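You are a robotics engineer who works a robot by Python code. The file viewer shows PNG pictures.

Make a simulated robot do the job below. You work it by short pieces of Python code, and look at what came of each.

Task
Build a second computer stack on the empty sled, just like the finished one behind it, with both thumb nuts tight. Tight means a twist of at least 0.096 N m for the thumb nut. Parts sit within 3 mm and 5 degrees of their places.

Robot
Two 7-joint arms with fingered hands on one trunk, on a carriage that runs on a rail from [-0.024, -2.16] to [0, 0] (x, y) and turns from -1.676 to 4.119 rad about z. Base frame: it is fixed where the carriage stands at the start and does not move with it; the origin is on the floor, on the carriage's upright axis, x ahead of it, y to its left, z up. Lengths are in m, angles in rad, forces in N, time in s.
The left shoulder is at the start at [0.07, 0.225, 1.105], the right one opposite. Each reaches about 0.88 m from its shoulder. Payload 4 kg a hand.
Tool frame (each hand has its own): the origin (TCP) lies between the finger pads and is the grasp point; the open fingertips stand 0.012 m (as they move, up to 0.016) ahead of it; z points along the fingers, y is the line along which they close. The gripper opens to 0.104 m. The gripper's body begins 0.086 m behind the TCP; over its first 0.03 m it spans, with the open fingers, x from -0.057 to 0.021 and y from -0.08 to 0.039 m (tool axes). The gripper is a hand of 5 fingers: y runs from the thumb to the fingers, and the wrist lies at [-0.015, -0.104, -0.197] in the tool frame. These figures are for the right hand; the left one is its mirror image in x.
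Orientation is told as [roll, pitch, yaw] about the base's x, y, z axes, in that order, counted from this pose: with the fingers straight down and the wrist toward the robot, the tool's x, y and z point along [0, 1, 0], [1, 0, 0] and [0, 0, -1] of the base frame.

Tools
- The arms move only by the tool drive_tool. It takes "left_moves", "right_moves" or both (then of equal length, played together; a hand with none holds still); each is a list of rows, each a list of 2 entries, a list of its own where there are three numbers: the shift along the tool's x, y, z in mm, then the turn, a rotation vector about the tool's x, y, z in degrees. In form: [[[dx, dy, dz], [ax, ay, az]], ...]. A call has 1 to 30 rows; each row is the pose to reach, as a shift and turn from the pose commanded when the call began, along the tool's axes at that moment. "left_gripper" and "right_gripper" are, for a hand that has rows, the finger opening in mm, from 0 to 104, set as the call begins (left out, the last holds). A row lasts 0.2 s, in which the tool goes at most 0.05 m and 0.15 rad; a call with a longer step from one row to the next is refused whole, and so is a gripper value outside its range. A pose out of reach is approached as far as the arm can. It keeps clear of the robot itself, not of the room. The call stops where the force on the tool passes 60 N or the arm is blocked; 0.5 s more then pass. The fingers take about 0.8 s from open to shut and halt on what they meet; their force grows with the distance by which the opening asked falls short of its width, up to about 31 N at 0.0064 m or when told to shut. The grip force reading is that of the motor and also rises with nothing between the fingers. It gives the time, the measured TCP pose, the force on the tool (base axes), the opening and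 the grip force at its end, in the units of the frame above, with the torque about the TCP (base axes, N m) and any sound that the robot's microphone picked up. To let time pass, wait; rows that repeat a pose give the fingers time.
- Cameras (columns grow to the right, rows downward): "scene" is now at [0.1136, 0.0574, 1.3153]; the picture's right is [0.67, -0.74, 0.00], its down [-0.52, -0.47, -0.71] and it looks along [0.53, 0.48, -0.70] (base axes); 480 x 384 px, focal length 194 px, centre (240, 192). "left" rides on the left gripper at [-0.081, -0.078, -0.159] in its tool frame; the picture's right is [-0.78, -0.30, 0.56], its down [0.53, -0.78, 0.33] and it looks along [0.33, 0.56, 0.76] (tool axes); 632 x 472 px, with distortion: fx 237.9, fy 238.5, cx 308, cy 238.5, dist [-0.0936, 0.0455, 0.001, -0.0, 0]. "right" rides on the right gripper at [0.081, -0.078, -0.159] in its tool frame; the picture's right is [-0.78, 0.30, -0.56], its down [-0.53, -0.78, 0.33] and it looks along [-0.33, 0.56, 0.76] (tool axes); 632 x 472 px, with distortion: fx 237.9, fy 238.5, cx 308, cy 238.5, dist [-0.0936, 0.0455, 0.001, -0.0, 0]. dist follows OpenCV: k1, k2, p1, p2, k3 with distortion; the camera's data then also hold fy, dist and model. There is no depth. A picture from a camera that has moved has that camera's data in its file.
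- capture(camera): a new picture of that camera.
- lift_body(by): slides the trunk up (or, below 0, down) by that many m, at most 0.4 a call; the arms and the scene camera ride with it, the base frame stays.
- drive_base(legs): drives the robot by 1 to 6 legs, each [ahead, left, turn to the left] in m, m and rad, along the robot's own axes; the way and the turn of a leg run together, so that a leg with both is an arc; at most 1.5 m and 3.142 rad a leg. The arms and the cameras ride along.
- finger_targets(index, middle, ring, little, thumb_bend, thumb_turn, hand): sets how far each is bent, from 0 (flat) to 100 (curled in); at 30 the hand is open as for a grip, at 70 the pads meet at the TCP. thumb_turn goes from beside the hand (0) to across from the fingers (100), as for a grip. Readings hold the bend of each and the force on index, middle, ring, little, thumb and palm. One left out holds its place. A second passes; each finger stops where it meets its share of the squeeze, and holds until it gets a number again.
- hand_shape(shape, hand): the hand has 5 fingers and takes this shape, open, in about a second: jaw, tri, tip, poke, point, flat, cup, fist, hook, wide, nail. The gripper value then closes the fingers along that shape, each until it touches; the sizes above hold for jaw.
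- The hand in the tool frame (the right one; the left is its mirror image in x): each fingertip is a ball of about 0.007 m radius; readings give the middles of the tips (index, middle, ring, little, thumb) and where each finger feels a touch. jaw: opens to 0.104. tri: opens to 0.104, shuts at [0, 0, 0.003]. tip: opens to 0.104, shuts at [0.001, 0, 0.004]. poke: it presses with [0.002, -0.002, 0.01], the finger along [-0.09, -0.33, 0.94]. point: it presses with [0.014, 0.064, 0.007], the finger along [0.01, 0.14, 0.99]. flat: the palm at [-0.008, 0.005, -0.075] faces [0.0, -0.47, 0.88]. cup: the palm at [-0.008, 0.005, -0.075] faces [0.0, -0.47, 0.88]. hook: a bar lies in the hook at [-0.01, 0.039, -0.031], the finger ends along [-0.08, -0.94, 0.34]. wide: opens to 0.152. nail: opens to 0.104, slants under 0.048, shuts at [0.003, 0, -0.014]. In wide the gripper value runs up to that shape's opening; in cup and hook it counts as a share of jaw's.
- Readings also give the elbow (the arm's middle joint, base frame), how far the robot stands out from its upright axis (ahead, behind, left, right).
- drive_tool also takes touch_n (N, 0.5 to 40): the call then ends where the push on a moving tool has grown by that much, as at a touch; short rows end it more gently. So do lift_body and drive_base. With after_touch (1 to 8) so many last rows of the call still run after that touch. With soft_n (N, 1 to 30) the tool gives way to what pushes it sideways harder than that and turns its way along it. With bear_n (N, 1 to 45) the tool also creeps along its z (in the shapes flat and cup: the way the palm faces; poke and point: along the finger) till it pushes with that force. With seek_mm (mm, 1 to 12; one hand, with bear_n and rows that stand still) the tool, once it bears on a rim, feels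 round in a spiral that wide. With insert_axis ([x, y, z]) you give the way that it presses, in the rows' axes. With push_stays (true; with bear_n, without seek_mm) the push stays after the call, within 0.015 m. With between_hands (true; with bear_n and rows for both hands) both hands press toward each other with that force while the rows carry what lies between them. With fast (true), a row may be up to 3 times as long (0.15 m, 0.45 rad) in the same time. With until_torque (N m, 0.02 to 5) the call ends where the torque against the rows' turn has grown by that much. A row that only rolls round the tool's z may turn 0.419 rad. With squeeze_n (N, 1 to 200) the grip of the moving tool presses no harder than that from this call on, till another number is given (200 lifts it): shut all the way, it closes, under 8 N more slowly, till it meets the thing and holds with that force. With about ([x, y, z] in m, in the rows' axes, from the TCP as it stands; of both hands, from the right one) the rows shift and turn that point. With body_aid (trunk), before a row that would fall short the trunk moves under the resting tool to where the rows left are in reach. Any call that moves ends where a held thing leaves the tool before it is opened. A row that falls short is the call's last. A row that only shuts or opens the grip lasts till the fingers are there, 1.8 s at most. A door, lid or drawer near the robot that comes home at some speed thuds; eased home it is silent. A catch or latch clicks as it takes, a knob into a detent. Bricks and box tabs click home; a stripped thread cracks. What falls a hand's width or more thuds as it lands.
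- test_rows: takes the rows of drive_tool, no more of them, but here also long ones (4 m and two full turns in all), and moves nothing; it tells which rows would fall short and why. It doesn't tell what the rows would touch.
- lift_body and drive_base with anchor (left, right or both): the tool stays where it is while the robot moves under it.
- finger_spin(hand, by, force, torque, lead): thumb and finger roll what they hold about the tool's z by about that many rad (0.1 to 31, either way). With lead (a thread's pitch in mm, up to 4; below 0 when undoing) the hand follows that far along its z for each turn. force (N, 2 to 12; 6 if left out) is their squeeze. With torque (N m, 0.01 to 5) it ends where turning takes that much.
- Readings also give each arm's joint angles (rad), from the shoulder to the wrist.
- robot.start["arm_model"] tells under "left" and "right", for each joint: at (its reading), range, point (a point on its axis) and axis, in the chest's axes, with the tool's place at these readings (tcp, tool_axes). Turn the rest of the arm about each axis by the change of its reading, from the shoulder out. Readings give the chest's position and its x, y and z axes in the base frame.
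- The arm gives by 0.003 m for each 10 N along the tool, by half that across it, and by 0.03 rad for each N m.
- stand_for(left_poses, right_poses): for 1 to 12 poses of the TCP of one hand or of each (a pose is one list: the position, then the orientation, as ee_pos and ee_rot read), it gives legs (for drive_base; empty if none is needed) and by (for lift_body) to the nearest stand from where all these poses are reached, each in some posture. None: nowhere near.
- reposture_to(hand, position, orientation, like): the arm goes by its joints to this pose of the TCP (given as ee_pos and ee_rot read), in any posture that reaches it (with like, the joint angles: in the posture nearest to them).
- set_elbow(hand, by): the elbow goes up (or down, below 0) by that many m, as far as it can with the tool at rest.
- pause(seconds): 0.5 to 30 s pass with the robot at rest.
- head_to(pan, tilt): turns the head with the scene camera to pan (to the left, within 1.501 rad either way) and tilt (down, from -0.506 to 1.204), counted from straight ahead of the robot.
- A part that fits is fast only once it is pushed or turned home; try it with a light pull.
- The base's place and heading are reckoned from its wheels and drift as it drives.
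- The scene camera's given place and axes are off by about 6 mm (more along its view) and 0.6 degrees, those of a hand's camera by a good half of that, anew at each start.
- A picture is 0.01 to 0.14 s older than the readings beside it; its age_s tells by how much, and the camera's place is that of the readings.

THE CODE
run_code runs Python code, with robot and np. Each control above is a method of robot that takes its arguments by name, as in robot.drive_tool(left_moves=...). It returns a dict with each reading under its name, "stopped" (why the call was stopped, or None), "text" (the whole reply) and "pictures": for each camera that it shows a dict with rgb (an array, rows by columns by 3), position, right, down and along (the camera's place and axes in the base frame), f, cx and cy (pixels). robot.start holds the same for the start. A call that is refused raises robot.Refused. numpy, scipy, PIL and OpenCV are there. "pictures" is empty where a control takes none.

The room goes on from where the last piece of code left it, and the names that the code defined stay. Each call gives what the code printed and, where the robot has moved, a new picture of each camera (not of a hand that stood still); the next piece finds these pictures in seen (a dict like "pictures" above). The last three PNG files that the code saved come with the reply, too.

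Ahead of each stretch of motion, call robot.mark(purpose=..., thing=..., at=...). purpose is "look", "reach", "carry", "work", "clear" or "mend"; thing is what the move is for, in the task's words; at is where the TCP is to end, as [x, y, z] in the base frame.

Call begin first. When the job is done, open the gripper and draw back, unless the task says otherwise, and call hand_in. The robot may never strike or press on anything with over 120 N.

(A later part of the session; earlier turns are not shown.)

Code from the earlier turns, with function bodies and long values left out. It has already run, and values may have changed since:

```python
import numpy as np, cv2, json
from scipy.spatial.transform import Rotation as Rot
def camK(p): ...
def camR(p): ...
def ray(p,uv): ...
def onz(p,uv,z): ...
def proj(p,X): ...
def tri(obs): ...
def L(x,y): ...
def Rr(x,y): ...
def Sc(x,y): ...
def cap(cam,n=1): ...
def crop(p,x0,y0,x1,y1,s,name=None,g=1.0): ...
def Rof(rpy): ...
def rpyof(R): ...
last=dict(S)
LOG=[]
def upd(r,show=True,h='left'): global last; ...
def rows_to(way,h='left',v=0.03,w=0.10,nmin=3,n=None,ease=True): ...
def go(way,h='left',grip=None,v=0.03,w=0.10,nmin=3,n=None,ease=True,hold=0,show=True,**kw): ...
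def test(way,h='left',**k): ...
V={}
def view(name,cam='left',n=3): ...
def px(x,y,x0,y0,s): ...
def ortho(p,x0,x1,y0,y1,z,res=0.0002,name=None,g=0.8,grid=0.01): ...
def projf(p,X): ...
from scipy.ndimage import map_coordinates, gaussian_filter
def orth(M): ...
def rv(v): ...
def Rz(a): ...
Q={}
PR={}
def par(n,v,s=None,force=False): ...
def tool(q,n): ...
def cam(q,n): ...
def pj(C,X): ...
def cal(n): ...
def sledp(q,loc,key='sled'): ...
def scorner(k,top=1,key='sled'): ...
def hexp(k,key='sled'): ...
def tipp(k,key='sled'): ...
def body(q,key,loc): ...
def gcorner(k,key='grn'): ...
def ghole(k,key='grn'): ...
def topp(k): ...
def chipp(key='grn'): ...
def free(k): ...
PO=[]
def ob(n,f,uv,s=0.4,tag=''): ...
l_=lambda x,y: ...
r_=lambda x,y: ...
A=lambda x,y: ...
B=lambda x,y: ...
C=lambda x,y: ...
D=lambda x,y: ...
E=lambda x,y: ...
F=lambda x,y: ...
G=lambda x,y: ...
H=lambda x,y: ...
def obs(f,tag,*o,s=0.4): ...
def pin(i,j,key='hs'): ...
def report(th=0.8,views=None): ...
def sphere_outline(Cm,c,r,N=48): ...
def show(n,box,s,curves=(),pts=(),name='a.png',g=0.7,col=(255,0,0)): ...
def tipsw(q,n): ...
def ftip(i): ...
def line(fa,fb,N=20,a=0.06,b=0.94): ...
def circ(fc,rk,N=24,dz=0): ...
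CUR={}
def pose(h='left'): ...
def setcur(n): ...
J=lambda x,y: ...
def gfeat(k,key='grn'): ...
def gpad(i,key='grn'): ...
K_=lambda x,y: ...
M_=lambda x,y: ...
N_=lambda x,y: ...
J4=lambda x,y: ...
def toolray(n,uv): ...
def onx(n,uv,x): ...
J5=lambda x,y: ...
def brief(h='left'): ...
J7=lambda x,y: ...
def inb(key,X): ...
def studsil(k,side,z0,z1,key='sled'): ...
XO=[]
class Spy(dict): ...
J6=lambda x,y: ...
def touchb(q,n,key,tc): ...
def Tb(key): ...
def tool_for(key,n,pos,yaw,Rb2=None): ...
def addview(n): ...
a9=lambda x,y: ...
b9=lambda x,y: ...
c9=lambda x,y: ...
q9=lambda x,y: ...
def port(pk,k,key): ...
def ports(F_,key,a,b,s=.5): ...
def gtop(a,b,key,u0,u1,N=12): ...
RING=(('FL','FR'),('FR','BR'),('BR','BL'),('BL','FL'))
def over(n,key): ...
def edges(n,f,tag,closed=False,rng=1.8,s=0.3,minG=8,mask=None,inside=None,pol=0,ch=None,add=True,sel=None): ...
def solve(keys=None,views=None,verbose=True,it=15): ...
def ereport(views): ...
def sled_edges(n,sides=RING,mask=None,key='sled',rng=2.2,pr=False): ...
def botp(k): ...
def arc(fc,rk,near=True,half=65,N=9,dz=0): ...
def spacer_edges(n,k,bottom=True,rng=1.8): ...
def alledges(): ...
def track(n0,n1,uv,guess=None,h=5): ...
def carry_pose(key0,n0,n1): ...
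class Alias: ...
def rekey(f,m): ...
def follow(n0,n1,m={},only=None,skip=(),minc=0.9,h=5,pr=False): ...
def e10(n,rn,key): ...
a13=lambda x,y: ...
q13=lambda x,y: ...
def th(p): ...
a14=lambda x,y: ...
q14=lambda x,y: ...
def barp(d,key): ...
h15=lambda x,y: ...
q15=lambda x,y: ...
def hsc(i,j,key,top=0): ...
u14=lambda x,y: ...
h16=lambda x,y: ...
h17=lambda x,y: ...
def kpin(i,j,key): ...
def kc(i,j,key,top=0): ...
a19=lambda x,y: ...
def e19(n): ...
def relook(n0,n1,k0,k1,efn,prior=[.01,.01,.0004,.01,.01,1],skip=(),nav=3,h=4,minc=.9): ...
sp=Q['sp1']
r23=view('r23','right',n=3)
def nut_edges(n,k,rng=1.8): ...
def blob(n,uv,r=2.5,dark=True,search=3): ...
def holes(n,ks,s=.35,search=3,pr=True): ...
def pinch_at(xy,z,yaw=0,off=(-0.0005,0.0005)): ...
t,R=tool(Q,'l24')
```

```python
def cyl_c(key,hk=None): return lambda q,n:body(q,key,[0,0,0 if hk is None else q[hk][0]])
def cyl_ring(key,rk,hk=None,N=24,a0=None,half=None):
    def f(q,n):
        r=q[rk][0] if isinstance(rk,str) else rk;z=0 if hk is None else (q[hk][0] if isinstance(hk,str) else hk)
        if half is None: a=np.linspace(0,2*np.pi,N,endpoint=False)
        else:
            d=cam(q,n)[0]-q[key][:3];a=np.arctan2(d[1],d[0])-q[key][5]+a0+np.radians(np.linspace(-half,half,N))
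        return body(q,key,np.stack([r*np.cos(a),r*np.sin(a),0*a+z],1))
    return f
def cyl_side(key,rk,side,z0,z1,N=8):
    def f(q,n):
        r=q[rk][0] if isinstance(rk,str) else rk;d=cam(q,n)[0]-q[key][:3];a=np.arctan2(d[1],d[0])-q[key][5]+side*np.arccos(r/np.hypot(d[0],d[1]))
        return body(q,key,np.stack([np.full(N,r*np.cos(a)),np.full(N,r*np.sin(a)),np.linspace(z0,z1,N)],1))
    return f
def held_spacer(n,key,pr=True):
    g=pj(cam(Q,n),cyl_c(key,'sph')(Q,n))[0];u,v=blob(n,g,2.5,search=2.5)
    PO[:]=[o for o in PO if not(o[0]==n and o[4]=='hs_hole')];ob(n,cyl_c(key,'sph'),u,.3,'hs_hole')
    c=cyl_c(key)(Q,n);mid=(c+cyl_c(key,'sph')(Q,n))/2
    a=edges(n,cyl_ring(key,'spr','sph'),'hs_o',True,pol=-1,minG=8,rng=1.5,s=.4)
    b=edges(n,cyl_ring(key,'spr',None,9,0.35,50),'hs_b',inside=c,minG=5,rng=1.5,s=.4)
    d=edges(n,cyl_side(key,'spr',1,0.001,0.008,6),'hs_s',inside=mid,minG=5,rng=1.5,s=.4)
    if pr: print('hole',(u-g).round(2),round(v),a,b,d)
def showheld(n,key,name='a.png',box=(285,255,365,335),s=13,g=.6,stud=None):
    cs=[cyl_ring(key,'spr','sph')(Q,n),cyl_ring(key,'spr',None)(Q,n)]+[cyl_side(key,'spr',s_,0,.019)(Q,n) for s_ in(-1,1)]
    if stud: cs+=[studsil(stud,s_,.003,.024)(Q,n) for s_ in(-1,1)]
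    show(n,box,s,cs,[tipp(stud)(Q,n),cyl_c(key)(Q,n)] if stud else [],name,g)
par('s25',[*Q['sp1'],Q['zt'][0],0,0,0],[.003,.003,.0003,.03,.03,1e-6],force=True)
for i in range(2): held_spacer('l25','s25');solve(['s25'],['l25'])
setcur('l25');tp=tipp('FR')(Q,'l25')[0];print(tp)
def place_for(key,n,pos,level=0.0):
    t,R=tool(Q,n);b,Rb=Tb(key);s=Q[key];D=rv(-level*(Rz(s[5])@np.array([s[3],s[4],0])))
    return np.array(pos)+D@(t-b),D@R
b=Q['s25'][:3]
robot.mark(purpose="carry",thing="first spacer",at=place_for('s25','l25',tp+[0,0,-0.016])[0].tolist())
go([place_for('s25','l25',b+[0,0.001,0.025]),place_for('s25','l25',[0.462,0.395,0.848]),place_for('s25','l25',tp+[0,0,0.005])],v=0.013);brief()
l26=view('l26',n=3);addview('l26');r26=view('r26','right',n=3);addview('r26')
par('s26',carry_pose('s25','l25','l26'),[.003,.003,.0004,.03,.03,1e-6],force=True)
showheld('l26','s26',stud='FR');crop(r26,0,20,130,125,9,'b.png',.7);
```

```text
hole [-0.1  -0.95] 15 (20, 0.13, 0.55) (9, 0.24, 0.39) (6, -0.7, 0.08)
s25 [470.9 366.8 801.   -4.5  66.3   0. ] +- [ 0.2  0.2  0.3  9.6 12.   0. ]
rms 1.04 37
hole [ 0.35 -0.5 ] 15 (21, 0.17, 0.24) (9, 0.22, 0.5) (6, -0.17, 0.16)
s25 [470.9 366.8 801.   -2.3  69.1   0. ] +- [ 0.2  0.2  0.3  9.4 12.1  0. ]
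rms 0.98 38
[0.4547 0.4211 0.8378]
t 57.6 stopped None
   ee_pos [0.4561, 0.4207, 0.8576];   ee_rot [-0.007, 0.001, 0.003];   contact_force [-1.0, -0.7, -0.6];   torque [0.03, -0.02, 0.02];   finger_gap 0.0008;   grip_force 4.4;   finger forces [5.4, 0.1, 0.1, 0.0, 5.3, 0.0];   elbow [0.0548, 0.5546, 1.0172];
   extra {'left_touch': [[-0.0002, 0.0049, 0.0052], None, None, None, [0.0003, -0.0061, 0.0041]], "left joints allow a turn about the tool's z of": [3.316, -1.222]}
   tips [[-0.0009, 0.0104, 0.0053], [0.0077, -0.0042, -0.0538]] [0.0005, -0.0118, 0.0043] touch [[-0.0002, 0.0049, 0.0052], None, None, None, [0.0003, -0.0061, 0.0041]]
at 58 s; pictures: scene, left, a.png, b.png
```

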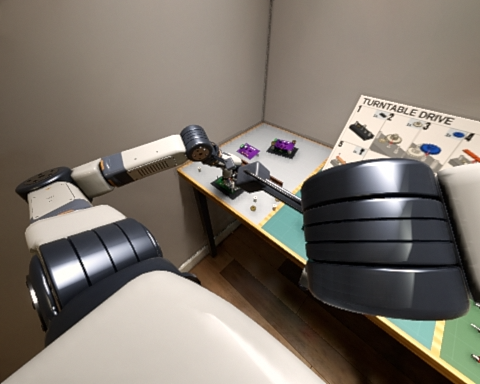

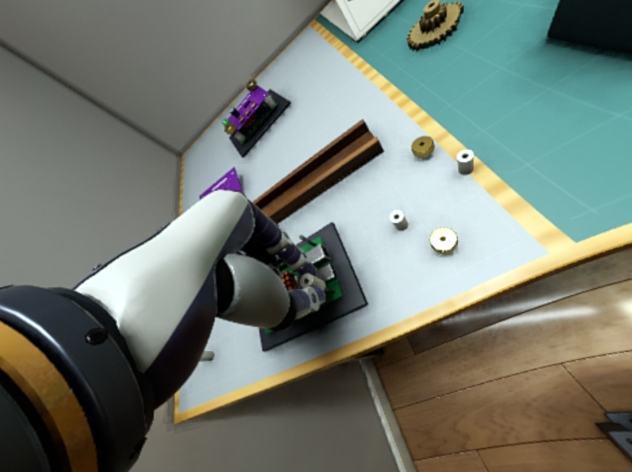

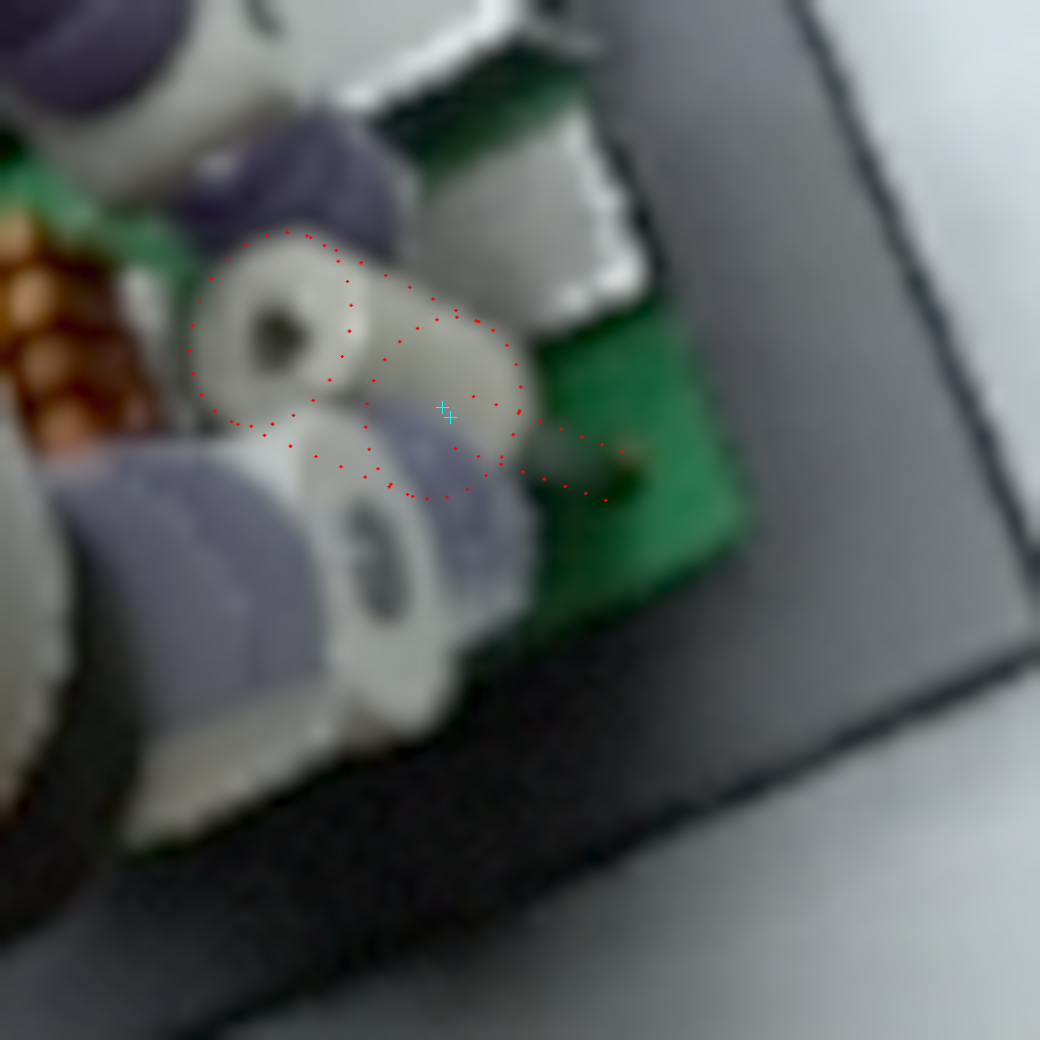

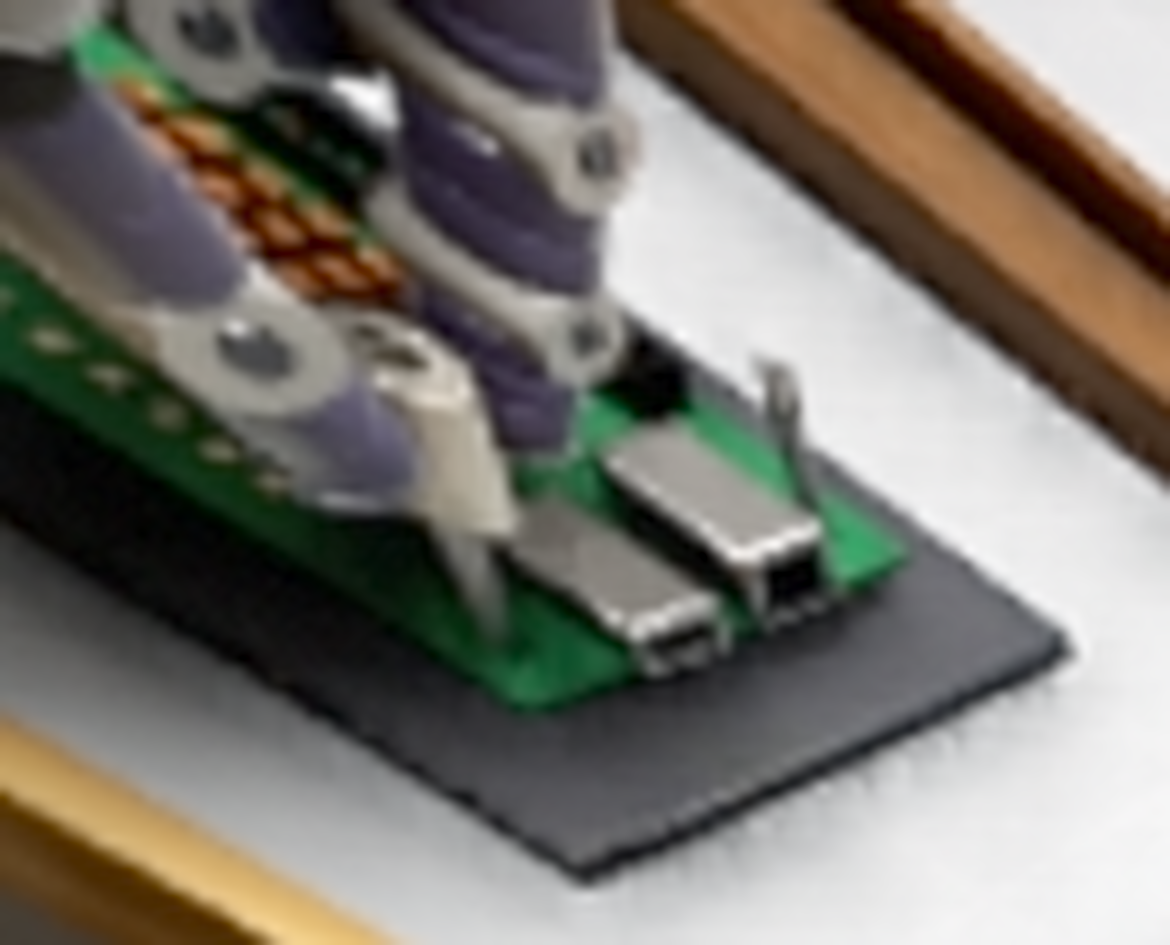

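```python
PR['sph']=(np.array([0.02]),np.array([0.002]))
LOOSE=['sp2','sp3','nut1','nut2']
def locate(n,loose=None,smask=None,pr=True):
    loose=LOOSE if loose is None else loose
    holes(n,loose,pr=pr);solve(['v_'+n],[n],verbose=False)
    for _ in range(2):
        sled_edges(n,RING[:2],rng=1.8,mask=(smask or {}).get('FR'))
        if smask:
            if 'B' in smask: sled_edges(n,RING[2:3],mask=smask['B'],rng=1.8)
            if 'L' in smask: sled_edges(n,RING[3:],mask=smask['L'],rng=1.8)
        for k in loose:
            if k[0]=='s': spacer_edges(n,k)
        solve(['v_'+n],[n],verbose=False)
    if pr: print((Q['v_'+n]*1000).round(1));ereport([n])
def locate_r(n):
    follow('r14',n,only=('sFR','sBR','gFR','gBR','tBR'),h=4,minc=.93)
    solve(['v_'+n],[n],verbose=False);sled_edges(n,RING[:2]);sled_edges(n,RING[2:3],mask=lambda uv:uv[:,0]>103);solve(['v_'+n],[n],verbose=False)
locate('l26',smask={'B':lambda uv:uv[:,0]>312});locate_r('r26')
par('s26',carry_pose('s25','l25','l26'),[.003,.003,.0005,.05,.05,1e-6],force=True)
def held_r(n,key):
    g=pj(cam(Q,n),cyl_c(key,'sph')(Q,n))[0];u,v=blob(n,g,2.2,search=2.5)
    PO[:]=[o for o in PO if not(o[0]==n and o[4]=='hs_hole')];ob(n,cyl_c(key,'sph'),u,.4,'hs_hole')
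    c=cyl_c(key)(Q,n);mid=(c+cyl_c(key,'sph')(Q,n))/2
    b=edges(n,cyl_ring(key,'spr',None,7,0.3,45),'hs_b',inside=c,pol=-1,minG=5,rng=1.8,s=.4)
    d=edges(n,cyl_side(key,'spr',1,0.005,0.017,8),'hs_s',inside=mid,pol=-1,minG=5,rng=1.8,s=.35)
    print('R hole',(u-g).round(2),round(v),b,d)
for i in range(2): held_spacer('l26','s26');held_r('r26','s26');solve(['s26'],['l26','r26'])
solve(verbose=['m_left','zt','sph','spr','s25','s26','sled','v_l26','v_r26','eb']);ereport(['l26','r26']);report(.5,['l26','r26'])
tp=tipp('FR')(Q,'l26')[0];print((Q['s26'][:3]-tp)*1000)
showheld('l26','s26',stud='FR');showheld('r26','s26','b.png',(25,45,85,105),16,.8,'FR')
```

```text
sp2 [-0.2  0.4] 48.0 | sp3 [-0.5  0.2] 39.6 | nut1 [-0.5   0.05] 32.0 | nut2 [-0.35  0.25] 24.6 | 
[-0.1 -0.4 -0.2  0.8  0.   0.9]
l26 sFLFR 14 0.14 0.13 | l26 sFRBR 20 0.07 0.1 | l26 sBRBL 4 0.2 0.13 | l26 sp2o 24 0.1 0.17 | l26 sp2i 12 0.27 0.28 | l26 sp2b 9 -0.04 0.13 | l26 sp3o 24 0.03 0.2 | l26 sp3i 12 0.3 0.15 | l26 sp3b 9 -0.03 0.1 | 
hole [0.85 0.7 ] 17 (19, -0.05, 0.67) (9, 0.38, 0.27) (6, -0.1, 0.12)
R hole [1.65 1.35] 17 (7, 0.63, 0.37) (8, 0.18, 0.14)
s26 [454.1 419.7 840.3  15.6  57.5   0.6] +- [ 0.3  0.2  0.4  8.7 12.1  0. ]
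rms 0.8 53
hole [0.   0.35] 17 (20, 0.21, 0.35) (9, 0.11, 0.19) (6, -0.03, 0.07)
R hole [1.3 0.5] 17 (7, 0.23, 0.45) (8, 0.21, 0.13)
s26 [454.1 419.7 840.4  20.1  50.4   0.6] +- [ 0.2  0.2  0.4  8.5 11.9  0. ]
rms 0.89 54
m_left [-0.6 -0.3  4.5 -1.3 -0.2 -7. ] +- [0.4 0.3 0.4 1.2 1.  1.3]
zt [800.7] +- [0.3]
sled [481.7 460.2 -27.6] +- [0.3 0.3 1.7]
sph [19.3] +- [0.1]
spr [5.9] +- [0.]
eb [-177.6] +- [13.1]
s25 [470.9 366.7 801.   -0.6  70.    0. ] +- [ 0.4  0.5  0.3  9.7 12.3  0. ]
v_l26 [ 0.  -0.4 -0.3  0.5 -0.3  1.2] +- [0.3 0.3 0.3 1.4 1.7 0.8]
v_r26 [-0.2 -0.3  0.3 -0.5 -0.4  0.2] +- [0.7 0.7 0.8 1.6 1.7 1.5]
s26 [454.  419.6 840.6  26.8  46.3   0.6] +- [ 0.4  0.4  0.4  8.7 12.1  0. ]
rms 0.9 5109
l26 sFLFR 14 0.14 0.14 | l26 sFRBR 20 0.06 0.1 | l26 sBRBL 4 0.23 0.13 | l26 sp2o 24 0.07 0.17 | l26 sp2i 12 0.24 0.25 | l26 sp2b 9 -0.05 0.12 | l26 sp3o 24 0.01 0.2 | l26 sp3i 12 0.26 0.16 | l26 sp3b 9 -0.05 0.1 | r26 sFLFR 7 -0.07 0.11 | r26 sFRBR 20 0.04 0.12 | r26 sBRBL 3 0.03 0.05 | l26 hs_o 20 0.03 0.32 | l26 hs_b 9 -0.01 0.21 | l26 hs_s 6 -0.08 0.07 | r26 hs_b 7 0.08 0.45 | r26 hs_s 8 -0.02 0.13 | 
r26 gBR [-0.45 -0.25]
r26 sFR [-0.01  0.93]
r26 sBR [0.05 1.13]
r26 hs_hole [-1.17 -0.42]
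[-0.7338 -1.4628  2.761 ]
at 58 s; pictures: a.png, b.png
```

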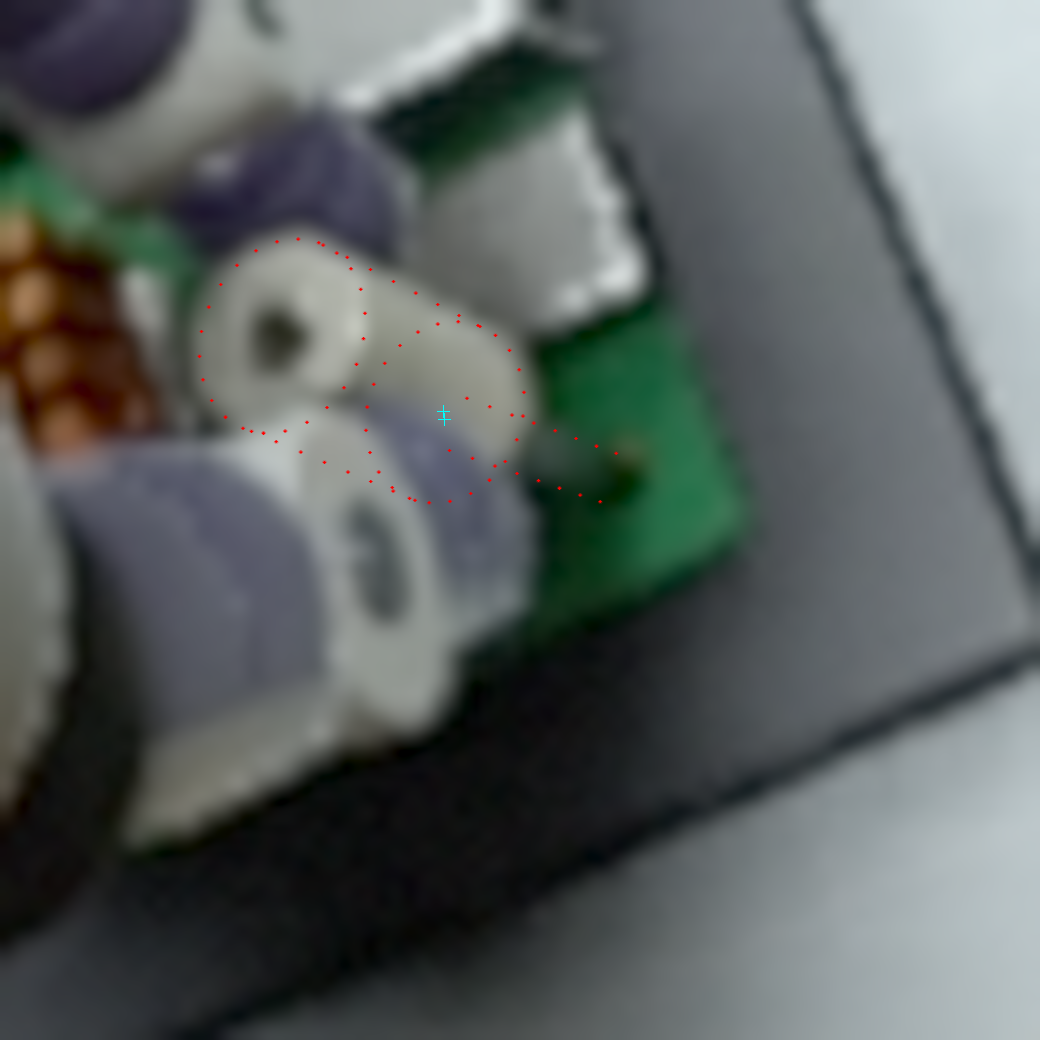

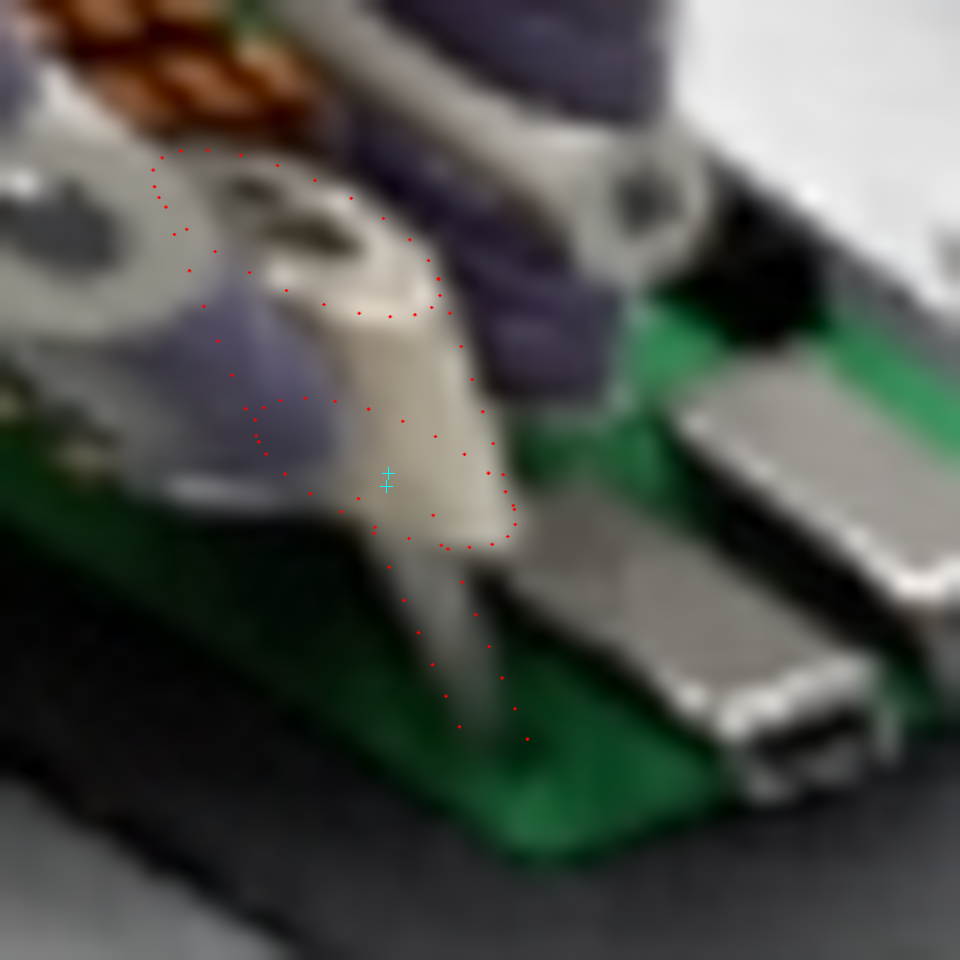

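```python
def touches(n):
    ts=V[n]['tc'];return np.array([t for t in ts if t is not None])
def last_touch(h='left'): return LOG[-1].get(h+'_touch')
V['l25']['tc']=[[0.0002,0.0054,0.005],[-0.0002,-0.0053,0.0043]];V['l26']['tc']=last_touch()
def intool(q,n,key): t,R=tool(q,n);return (q[key][:3]-t)@R
def grip_cons(n,key,n0=None,key0=None):
    XO[:]=[o for o in XO if not(o[0]==n and o[2]=='grip')]
    c=touches(n).mean(0)
    XO.append((n,lambda q:touchb(q,n,key,c)[:2]/.0004,'grip'))
    if n0: XO.append((n,lambda q:(intool(q,n,key)[2]-intool(q,n0,key0)[2])/.00025,'grip'))
PR['s26']=(PR['s26'][0],np.array([.005,.005,.005,.05,.05,1e-6]))
grip_cons('l25','s25');grip_cons('l26','s26','l25','s25')
PO[:]=[o for o in PO if not(o[0]=='r26' and o[4]=='hs_hole')]
solve(verbose=['m_left','zt','sph','s25','s26','v_l26']);ereport(['l26','r26'])
for n,f,t in XO: print(n,np.round(f(Q),1),end=' ')
tp=tipp('FR')(Q,'l26')[0];print((Q['s26'][:3]-tp)*1000,intool(Q,'l25','s25'),intool(Q,'l26','s26'))
```

```text
m_left [-0.3 -0.2  4.5 -1.4 -0.3 -7.1] +- [0.3 0.3 0.4 1.2 1.  1.3]
zt [800.8] +- [0.3]
sph [19.3] +- [0.1]
s25 [471.1 367.2 800.8  -2.7  71.3   0. ] +- [ 0.4  0.4  0.3  9.7 12.3  0. ]
v_l26 [ 0.1 -0.4 -0.2  0.3 -0.2  1. ] +- [0.3 0.3 0.3 1.4 1.7 0.8]
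s26 [454.4 420.  840.3  21.6  44.8   0.6] +- [ 0.4  0.4  0.4  8.9 12.1  0. ]
rms 0.9 5112
l26 sFLFR 14 0.14 0.14 | l26 sFRBR 20 0.07 0.1 | l26 sBRBL 4 0.23 0.13 | l26 sp2o 24 0.07 0.17 | l26 sp2i 12 0.24 0.25 | l26 sp2b 9 -0.05 0.12 | l26 sp3o 24 0.01 0.2 | l26 sp3i 12 0.26 0.16 | l26 sp3b 9 -0.05 0.1 | r26 sFLFR 7 -0.07 0.11 | r26 sFRBR 20 0.01 0.11 | r26 sBRBL 3 0.06 0.05 | l26 hs_o 20 0.06 0.32 | l26 hs_b 9 0.01 0.2 | l26 hs_s 6 -0.1 0.08 | r26 hs_b 7 0.09 0.45 | r26 hs_s 8 0.03 0.11 | 
l6 [-1.4 -0.7 -1.2 -0.1  0.2 -0.3] l7 [-1.1  0.8 -0.  -0.5] l14 0.2 l25 [0.5 0.2] l26 [0.1 1. ] l26 0.4 [-0.5247 -1.2788  2.3973] [-0.0001 -0.001   0.016 ] [-0.     -0.0012  0.0161]
at 58 s; pictures: none, as the robot has not moved
```

```python
setcur('l26');b=Q['s26'][:3];d=tp-b
xy=b[:2]+0.7*d[:2]
go([place_for('s26','l26',[*xy,b[2]-0.0003],0.7),place_for('s26','l26',[*xy,tp[2]-0.0045],0.7)],v=0.0015,w=0.02,n=6,ease=False,touch_n=2.5);brief()
def look_held(n0,k0,n,key,stud,smask,loose=None,right=True,pr=False):
    view(n,n=3);addview(n);V[n]['tc']=last_touch()
    locate(n,loose,smask,pr=pr)
    par(key,carry_pose(k0,n0,n),[.005,.005,.005,.05,.05,1e-6],force=True)
    vs=[n]
    if right:
        rn='r'+n[1:];view(rn,'right',n=3);addview(rn);locate_r(rn);vs.append(rn)
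    grip_cons(n,key,n0,k0)
    for i in range(2):
        held_spacer(n,key,pr=pr)
        if right:
            c=cyl_c(key)(Q,rn);mid=(c+cyl_c(key,'sph')(Q,rn))/2
            edges(rn,cyl_ring(key,'spr',None,7,0.3,45),'hs_b',inside=c,minG=5,rng=1.5,s=.5);edges(rn,cyl_side(key,'spr',1,0.005,0.017,8),'hs_s',inside=mid,minG=5,rng=1.5,s=.4)
        solve([key],vs,verbose=False)
    tp=tipp(stud)(Q,n)[0];print('bottom-tip',((Q[key][:3]-tp)*1000).round(2),'tilt',(Q[key][3:5]*1000).round(),'in tool',(intool(Q,n,key)*1000).round(2))
    u0=[o[2] for o in PO if o[0]==n0 and o[4]=='hs_hole'][0];u1=[o[2] for o in PO if o[0]==n and o[4]=='hs_hole'][0];print('hole moved px',(u1-u0).round(2))
    showheld(n,key,stud=stud)
    if right:
        c=pj(cam(Q,rn),tp)[0];showheld(rn,key,'b.png',(c[0]-30,c[1]-30,c[0]+30,c[1]+30),14,.8,stud)
    return tp
SM={'B':lambda uv:uv[:,0]>312}
tp=look_held('l26','s26','l27','s27','FR',SM)
```

```text
t 59.2 stopped None
   ee_pos [0.4562, 0.4229, 0.8522];   ee_rot [-0.016, -0.029, 0.004];   contact_force [-0.9, -1.0, 1.1];   torque [0.01, 0.04, -0.01];   finger_gap 0.0006;   grip_force 3.6;   finger forces [5.4, 0.1, 0.1, 0.0, 5.8, 0.1];   elbow [0.0449, 0.5453, 0.9993];
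   extra {'left_touch': [[0.0007, 0.0051, 0.0051], None, None, None, [-0.0007, -0.0065, 0.0037]], "left joints allow a turn about the tool's z of": [0.873, -2.269]}
   tips [[-0.0009, 0.0104, 0.0053], [0.0077, -0.0042, -0.0538]] [0.0005, -0.0118, 0.0043] touch [[0.0007, 0.0051, 0.0051], None, None, None, [-0.0007, -0.0065, 0.0037]]
bottom-tip [-0.18 -0.05 -2.45] tilt [-94.  61.] in tool [-1.48 -1.67 16.25]
hole moved px [-0.36 -0.38]
at 59 s; pictures: scene, left, a.png, b.png
```

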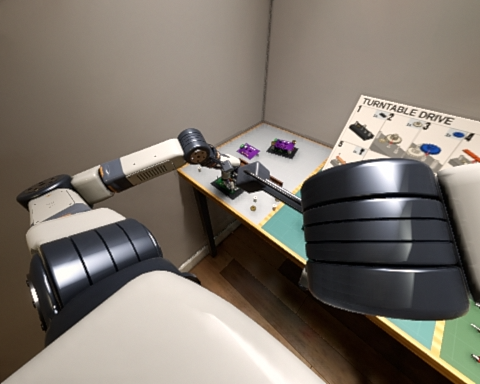

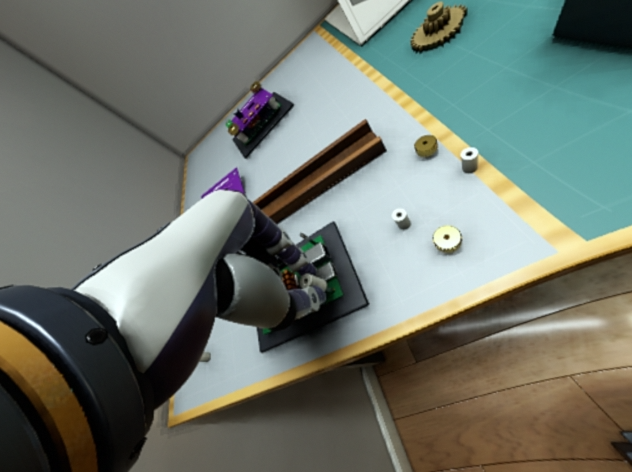

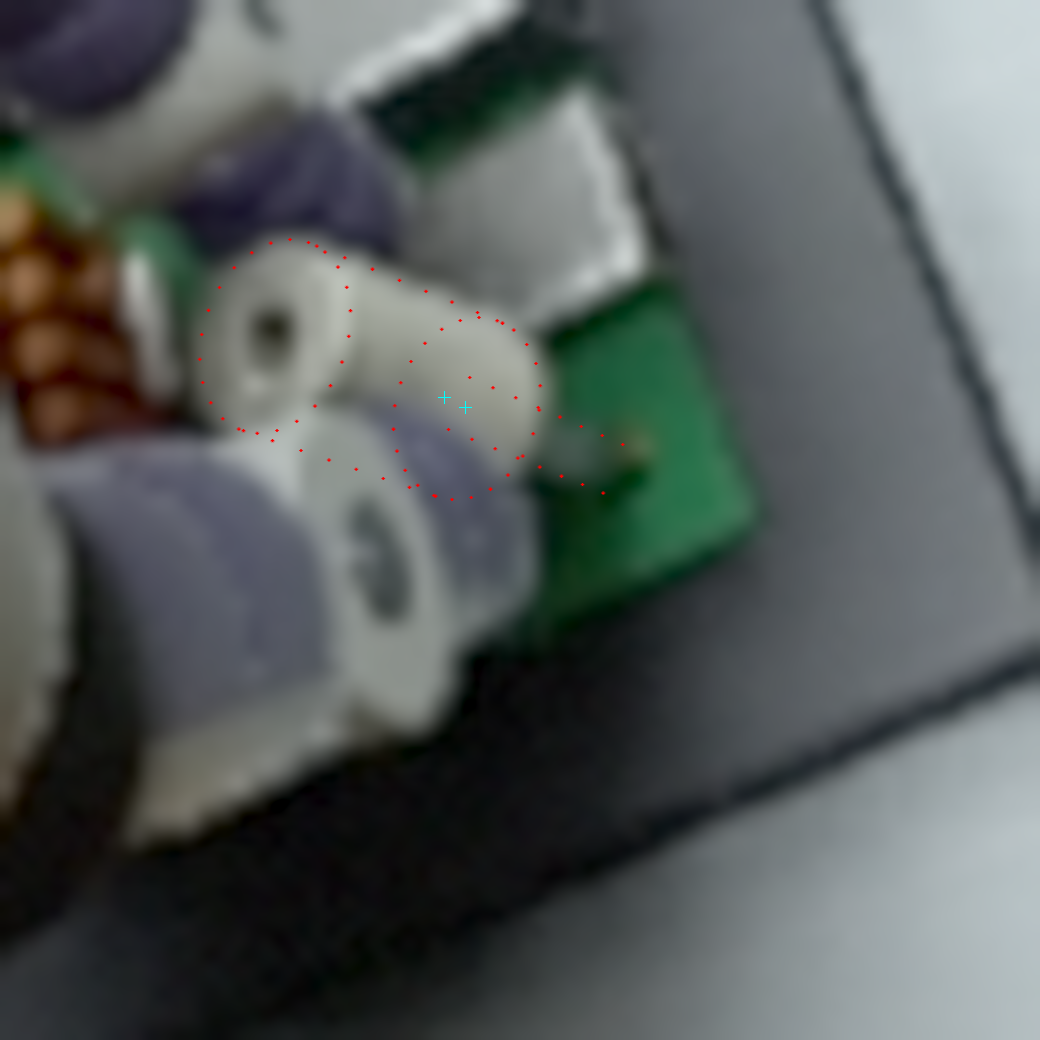

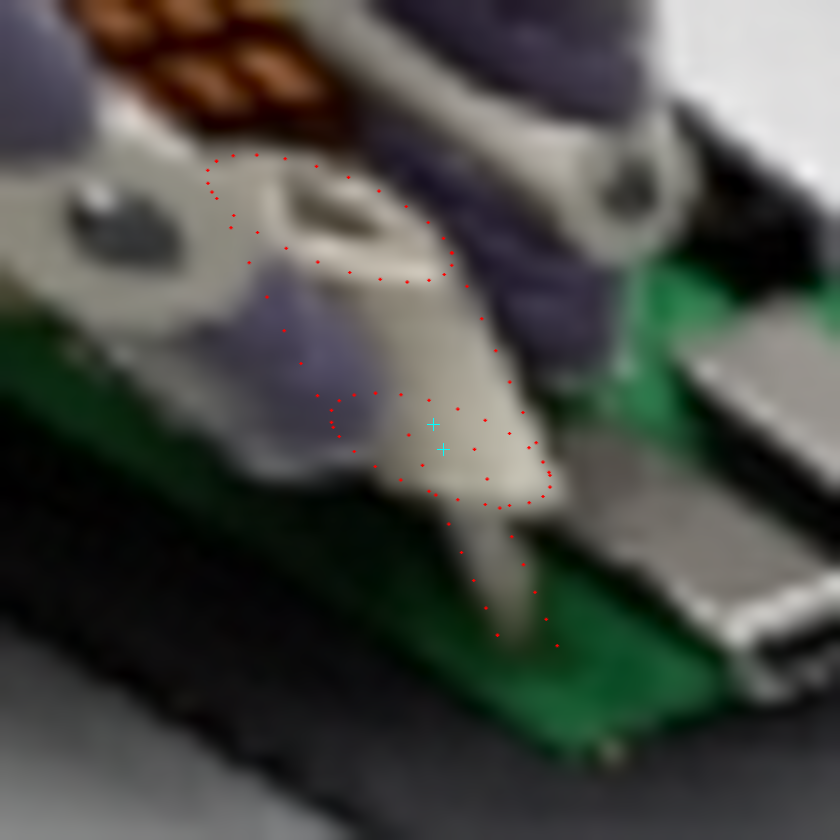

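```python
setcur('l27');t,R=pose();g=body(Q,'s27',[0,0,0.0115])[0];d=tp-g;print(d)
go([(t+[d[0],d[1],-0.002],None),(t+[d[0],d[1],-0.0145],None)],v=0.003,n=6,ease=False,touch_n=2.5);brief()
tp=look_held('l27','s27','l28','s28','FR',SM)
```

```text
[-0.0005 -0.001  -0.009 ]
t 60.9 stopped None
   ee_pos [0.4549, 0.4215, 0.8369];   ee_rot [-0.016, -0.029, 0.004];   contact_force [0.8, 0.0, 0.0];   torque [0.01, -0.04, 0.0];   finger_gap 0.0006;   grip_force 4.3;   finger forces [5.8, 0.1, 0.0, 0.0, 5.3, 0.0];   elbow [0.0446, 0.5451, 0.9991];
   extra {'left_touch': [[-0.0006, 0.0042, 0.0052], None, None, None, [-0.0007, -0.0057, 0.0038]], "left joints allow a turn about the tool's z of": [3.491, -2.269]}
   tips [[-0.0009, 0.0104, 0.0053], [0.0077, -0.0042, -0.0538]] [0.0005, -0.0118, 0.0043] touch [[-0.0006, 0.0042, 0.0052], None, None, None, [-0.0007, -0.0057, 0.0038]]
bottom-tip [ -0.8   -0.59 -18.37] tilt [-14.  11.] in tool [-0.33 -1.02 16.23]
hole moved px [0.08 1.24]
at 61 s; pictures: scene, left, a.png, b.png
```

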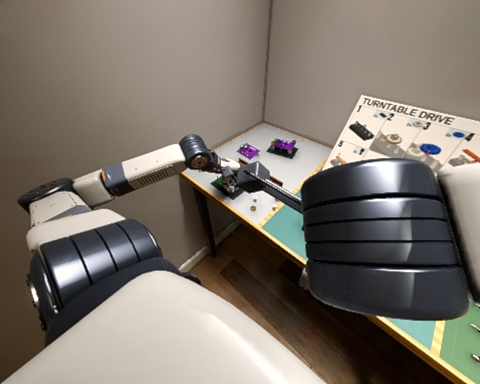

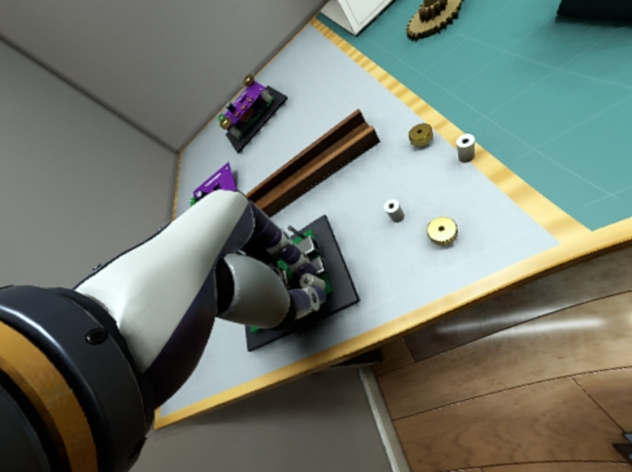

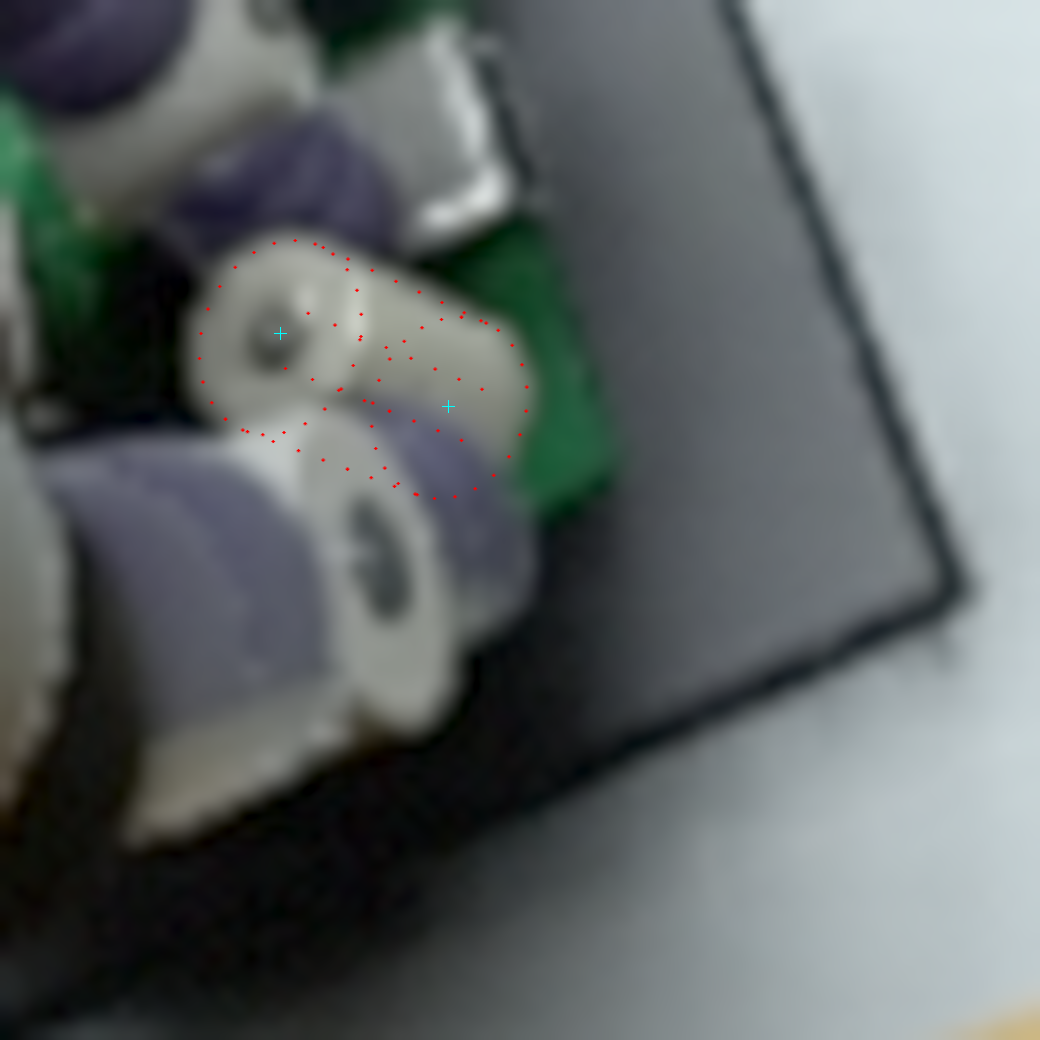

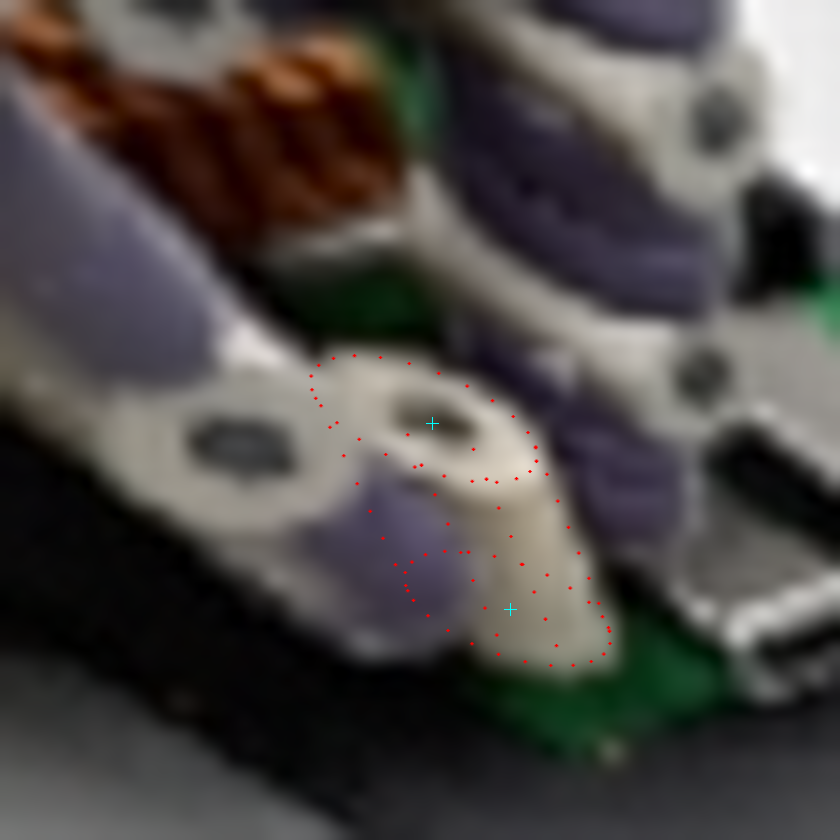

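```python
def rows_to(way,h='left',v=0.03,w=0.10,nmin=3,n=None,ease=True):
    from scipy.interpolate import PchipInterpolator
    p0,Ra=pose(h)
    W=[np.zeros(6)]
    for p,R in way:
        R=Ra if R is None else (Rof(R) if np.ndim(R)==1 else R)
        W.append(np.r_[np.array(p,float)-p0,Rot.from_matrix(Ra.T@R).as_rotvec()])
    W=np.array(W); d=np.diff(W,axis=0)
    c=np.maximum(np.linalg.norm(d[:,:3],axis=1)/v,np.linalg.norm(d[:,3:],axis=1)/w)+1e-6
    s=np.r_[0,np.cumsum(c)]
    f=PchipInterpolator(s,W,axis=0)
    if n is None: n=int(min(30,max(nmin,np.ceil(s[-1]*(1.45 if ease else 1)))))
    u=np.arange(1,n+1)/n
    if ease:
        tt=np.linspace(0,1,401);vv=np.minimum(1,0.35+tt/0.15)*np.clip((1-tt)/0.42,0,1)**1.3;cs=np.r_[0,np.cumsum(vv[1:]+vv[:-1])];u=np.interp(u,tt,cs/cs[-1])
    Qq=f(u*s[-1])
    return [[(Ra.T@q[:3]*1000).round(3).tolist(),np.degrees(q[3:]).round(4).tolist()] for q in Qq]
def release_and_go(n,k,thing,via=()):
    setcur(n);t,R=pose()
    robot.mark(purpose="clear",thing="spacer",at=[t[0],t[1],0.866])
    go([(t+[0,0,0.001],None)],grip=24,n=1,show=False)
    CUR['left']=(last['time_s'],t+[0,0,0.001],R)
    tg=pinch_at(Q[k],0.836)
    robot.mark(purpose="reach",thing=thing,at=pinch_at(Q[k],0.8163)[0].tolist())
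    mid=t[:2]*0.35+tg[0][:2]*0.65
    go([((t[0],t[1],0.862),None)]+(list(via) or [((*mid,0.864),(0,0,0))])+[tg],v=0.02);brief()
release_and_go('l28','sp2','second spacer')
l29=view('l29',n=3);addview('l29');r29=view('r29','right',n=2);addview('r29')
holes('l29',LOOSE);solve(['v_l29'],['l29'],verbose=False)
for k in('sp2','sp3'): print(spacer_edges('l29',k))
solve(['v_l29'],['l29']);print(setcur('l29'))
show('l29',(260,220,380,340),8,[circ(topp('sp2'),'spr')(Q,'l29')],[tipsw(Q,'l29')],'a.png',.7);crop(r29,0,20,130,125,8,'b.png',.7);
```

```text
t 64.7 stopped None
   ee_pos [0.4831, 0.3377, 0.8388];   ee_rot [-0.001, -0.007, -0.006];   contact_force [-0.1, 0.1, 0.7];   torque [0.02, 0.02, 0.03];   finger_gap 0.0224;   grip_force 0.2;   finger forces [0.0, 0.0, 0.0, 0.1, 0.0, 0.1];   elbow [0.1685, 0.542, 1.1921];
   extra {"left joints allow a turn about the tool's z of": [0.349, -2.269]}
   tips [[-0.0002, 0.0184, 0.005], [0.0094, -0.0038, -0.0483]] [-0.0002, -0.021, 0.0027] touch None
sp2 [-0.05 -0.4 ] 30.2 | sp3 [-0.2  -0.45] 43.2 | nut1 [-0.3 -0.7] 10.7 | nut2 [-0.4  -0.45] 25.7 | 
((24, 0.14, 0.2), (12, -0.36, 0.24), (9, -0.03, 0.16))
((24, 0.25, 0.25), (12, -0.44, 0.09), (9, -0.12, 0.13))
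v_l29 [-0.4  0.  -0.2  0.9 -0.3 -1. ] +- [0.1 0.1 0.2 1.7 1.9 1.2]
rms 0.73 98
(array([0.4833, 0.3382, 0.8381]), array([ 0.0001, -0.0076, -0.0067]))
at 65 s; pictures: scene, left, a.png, b.png
```

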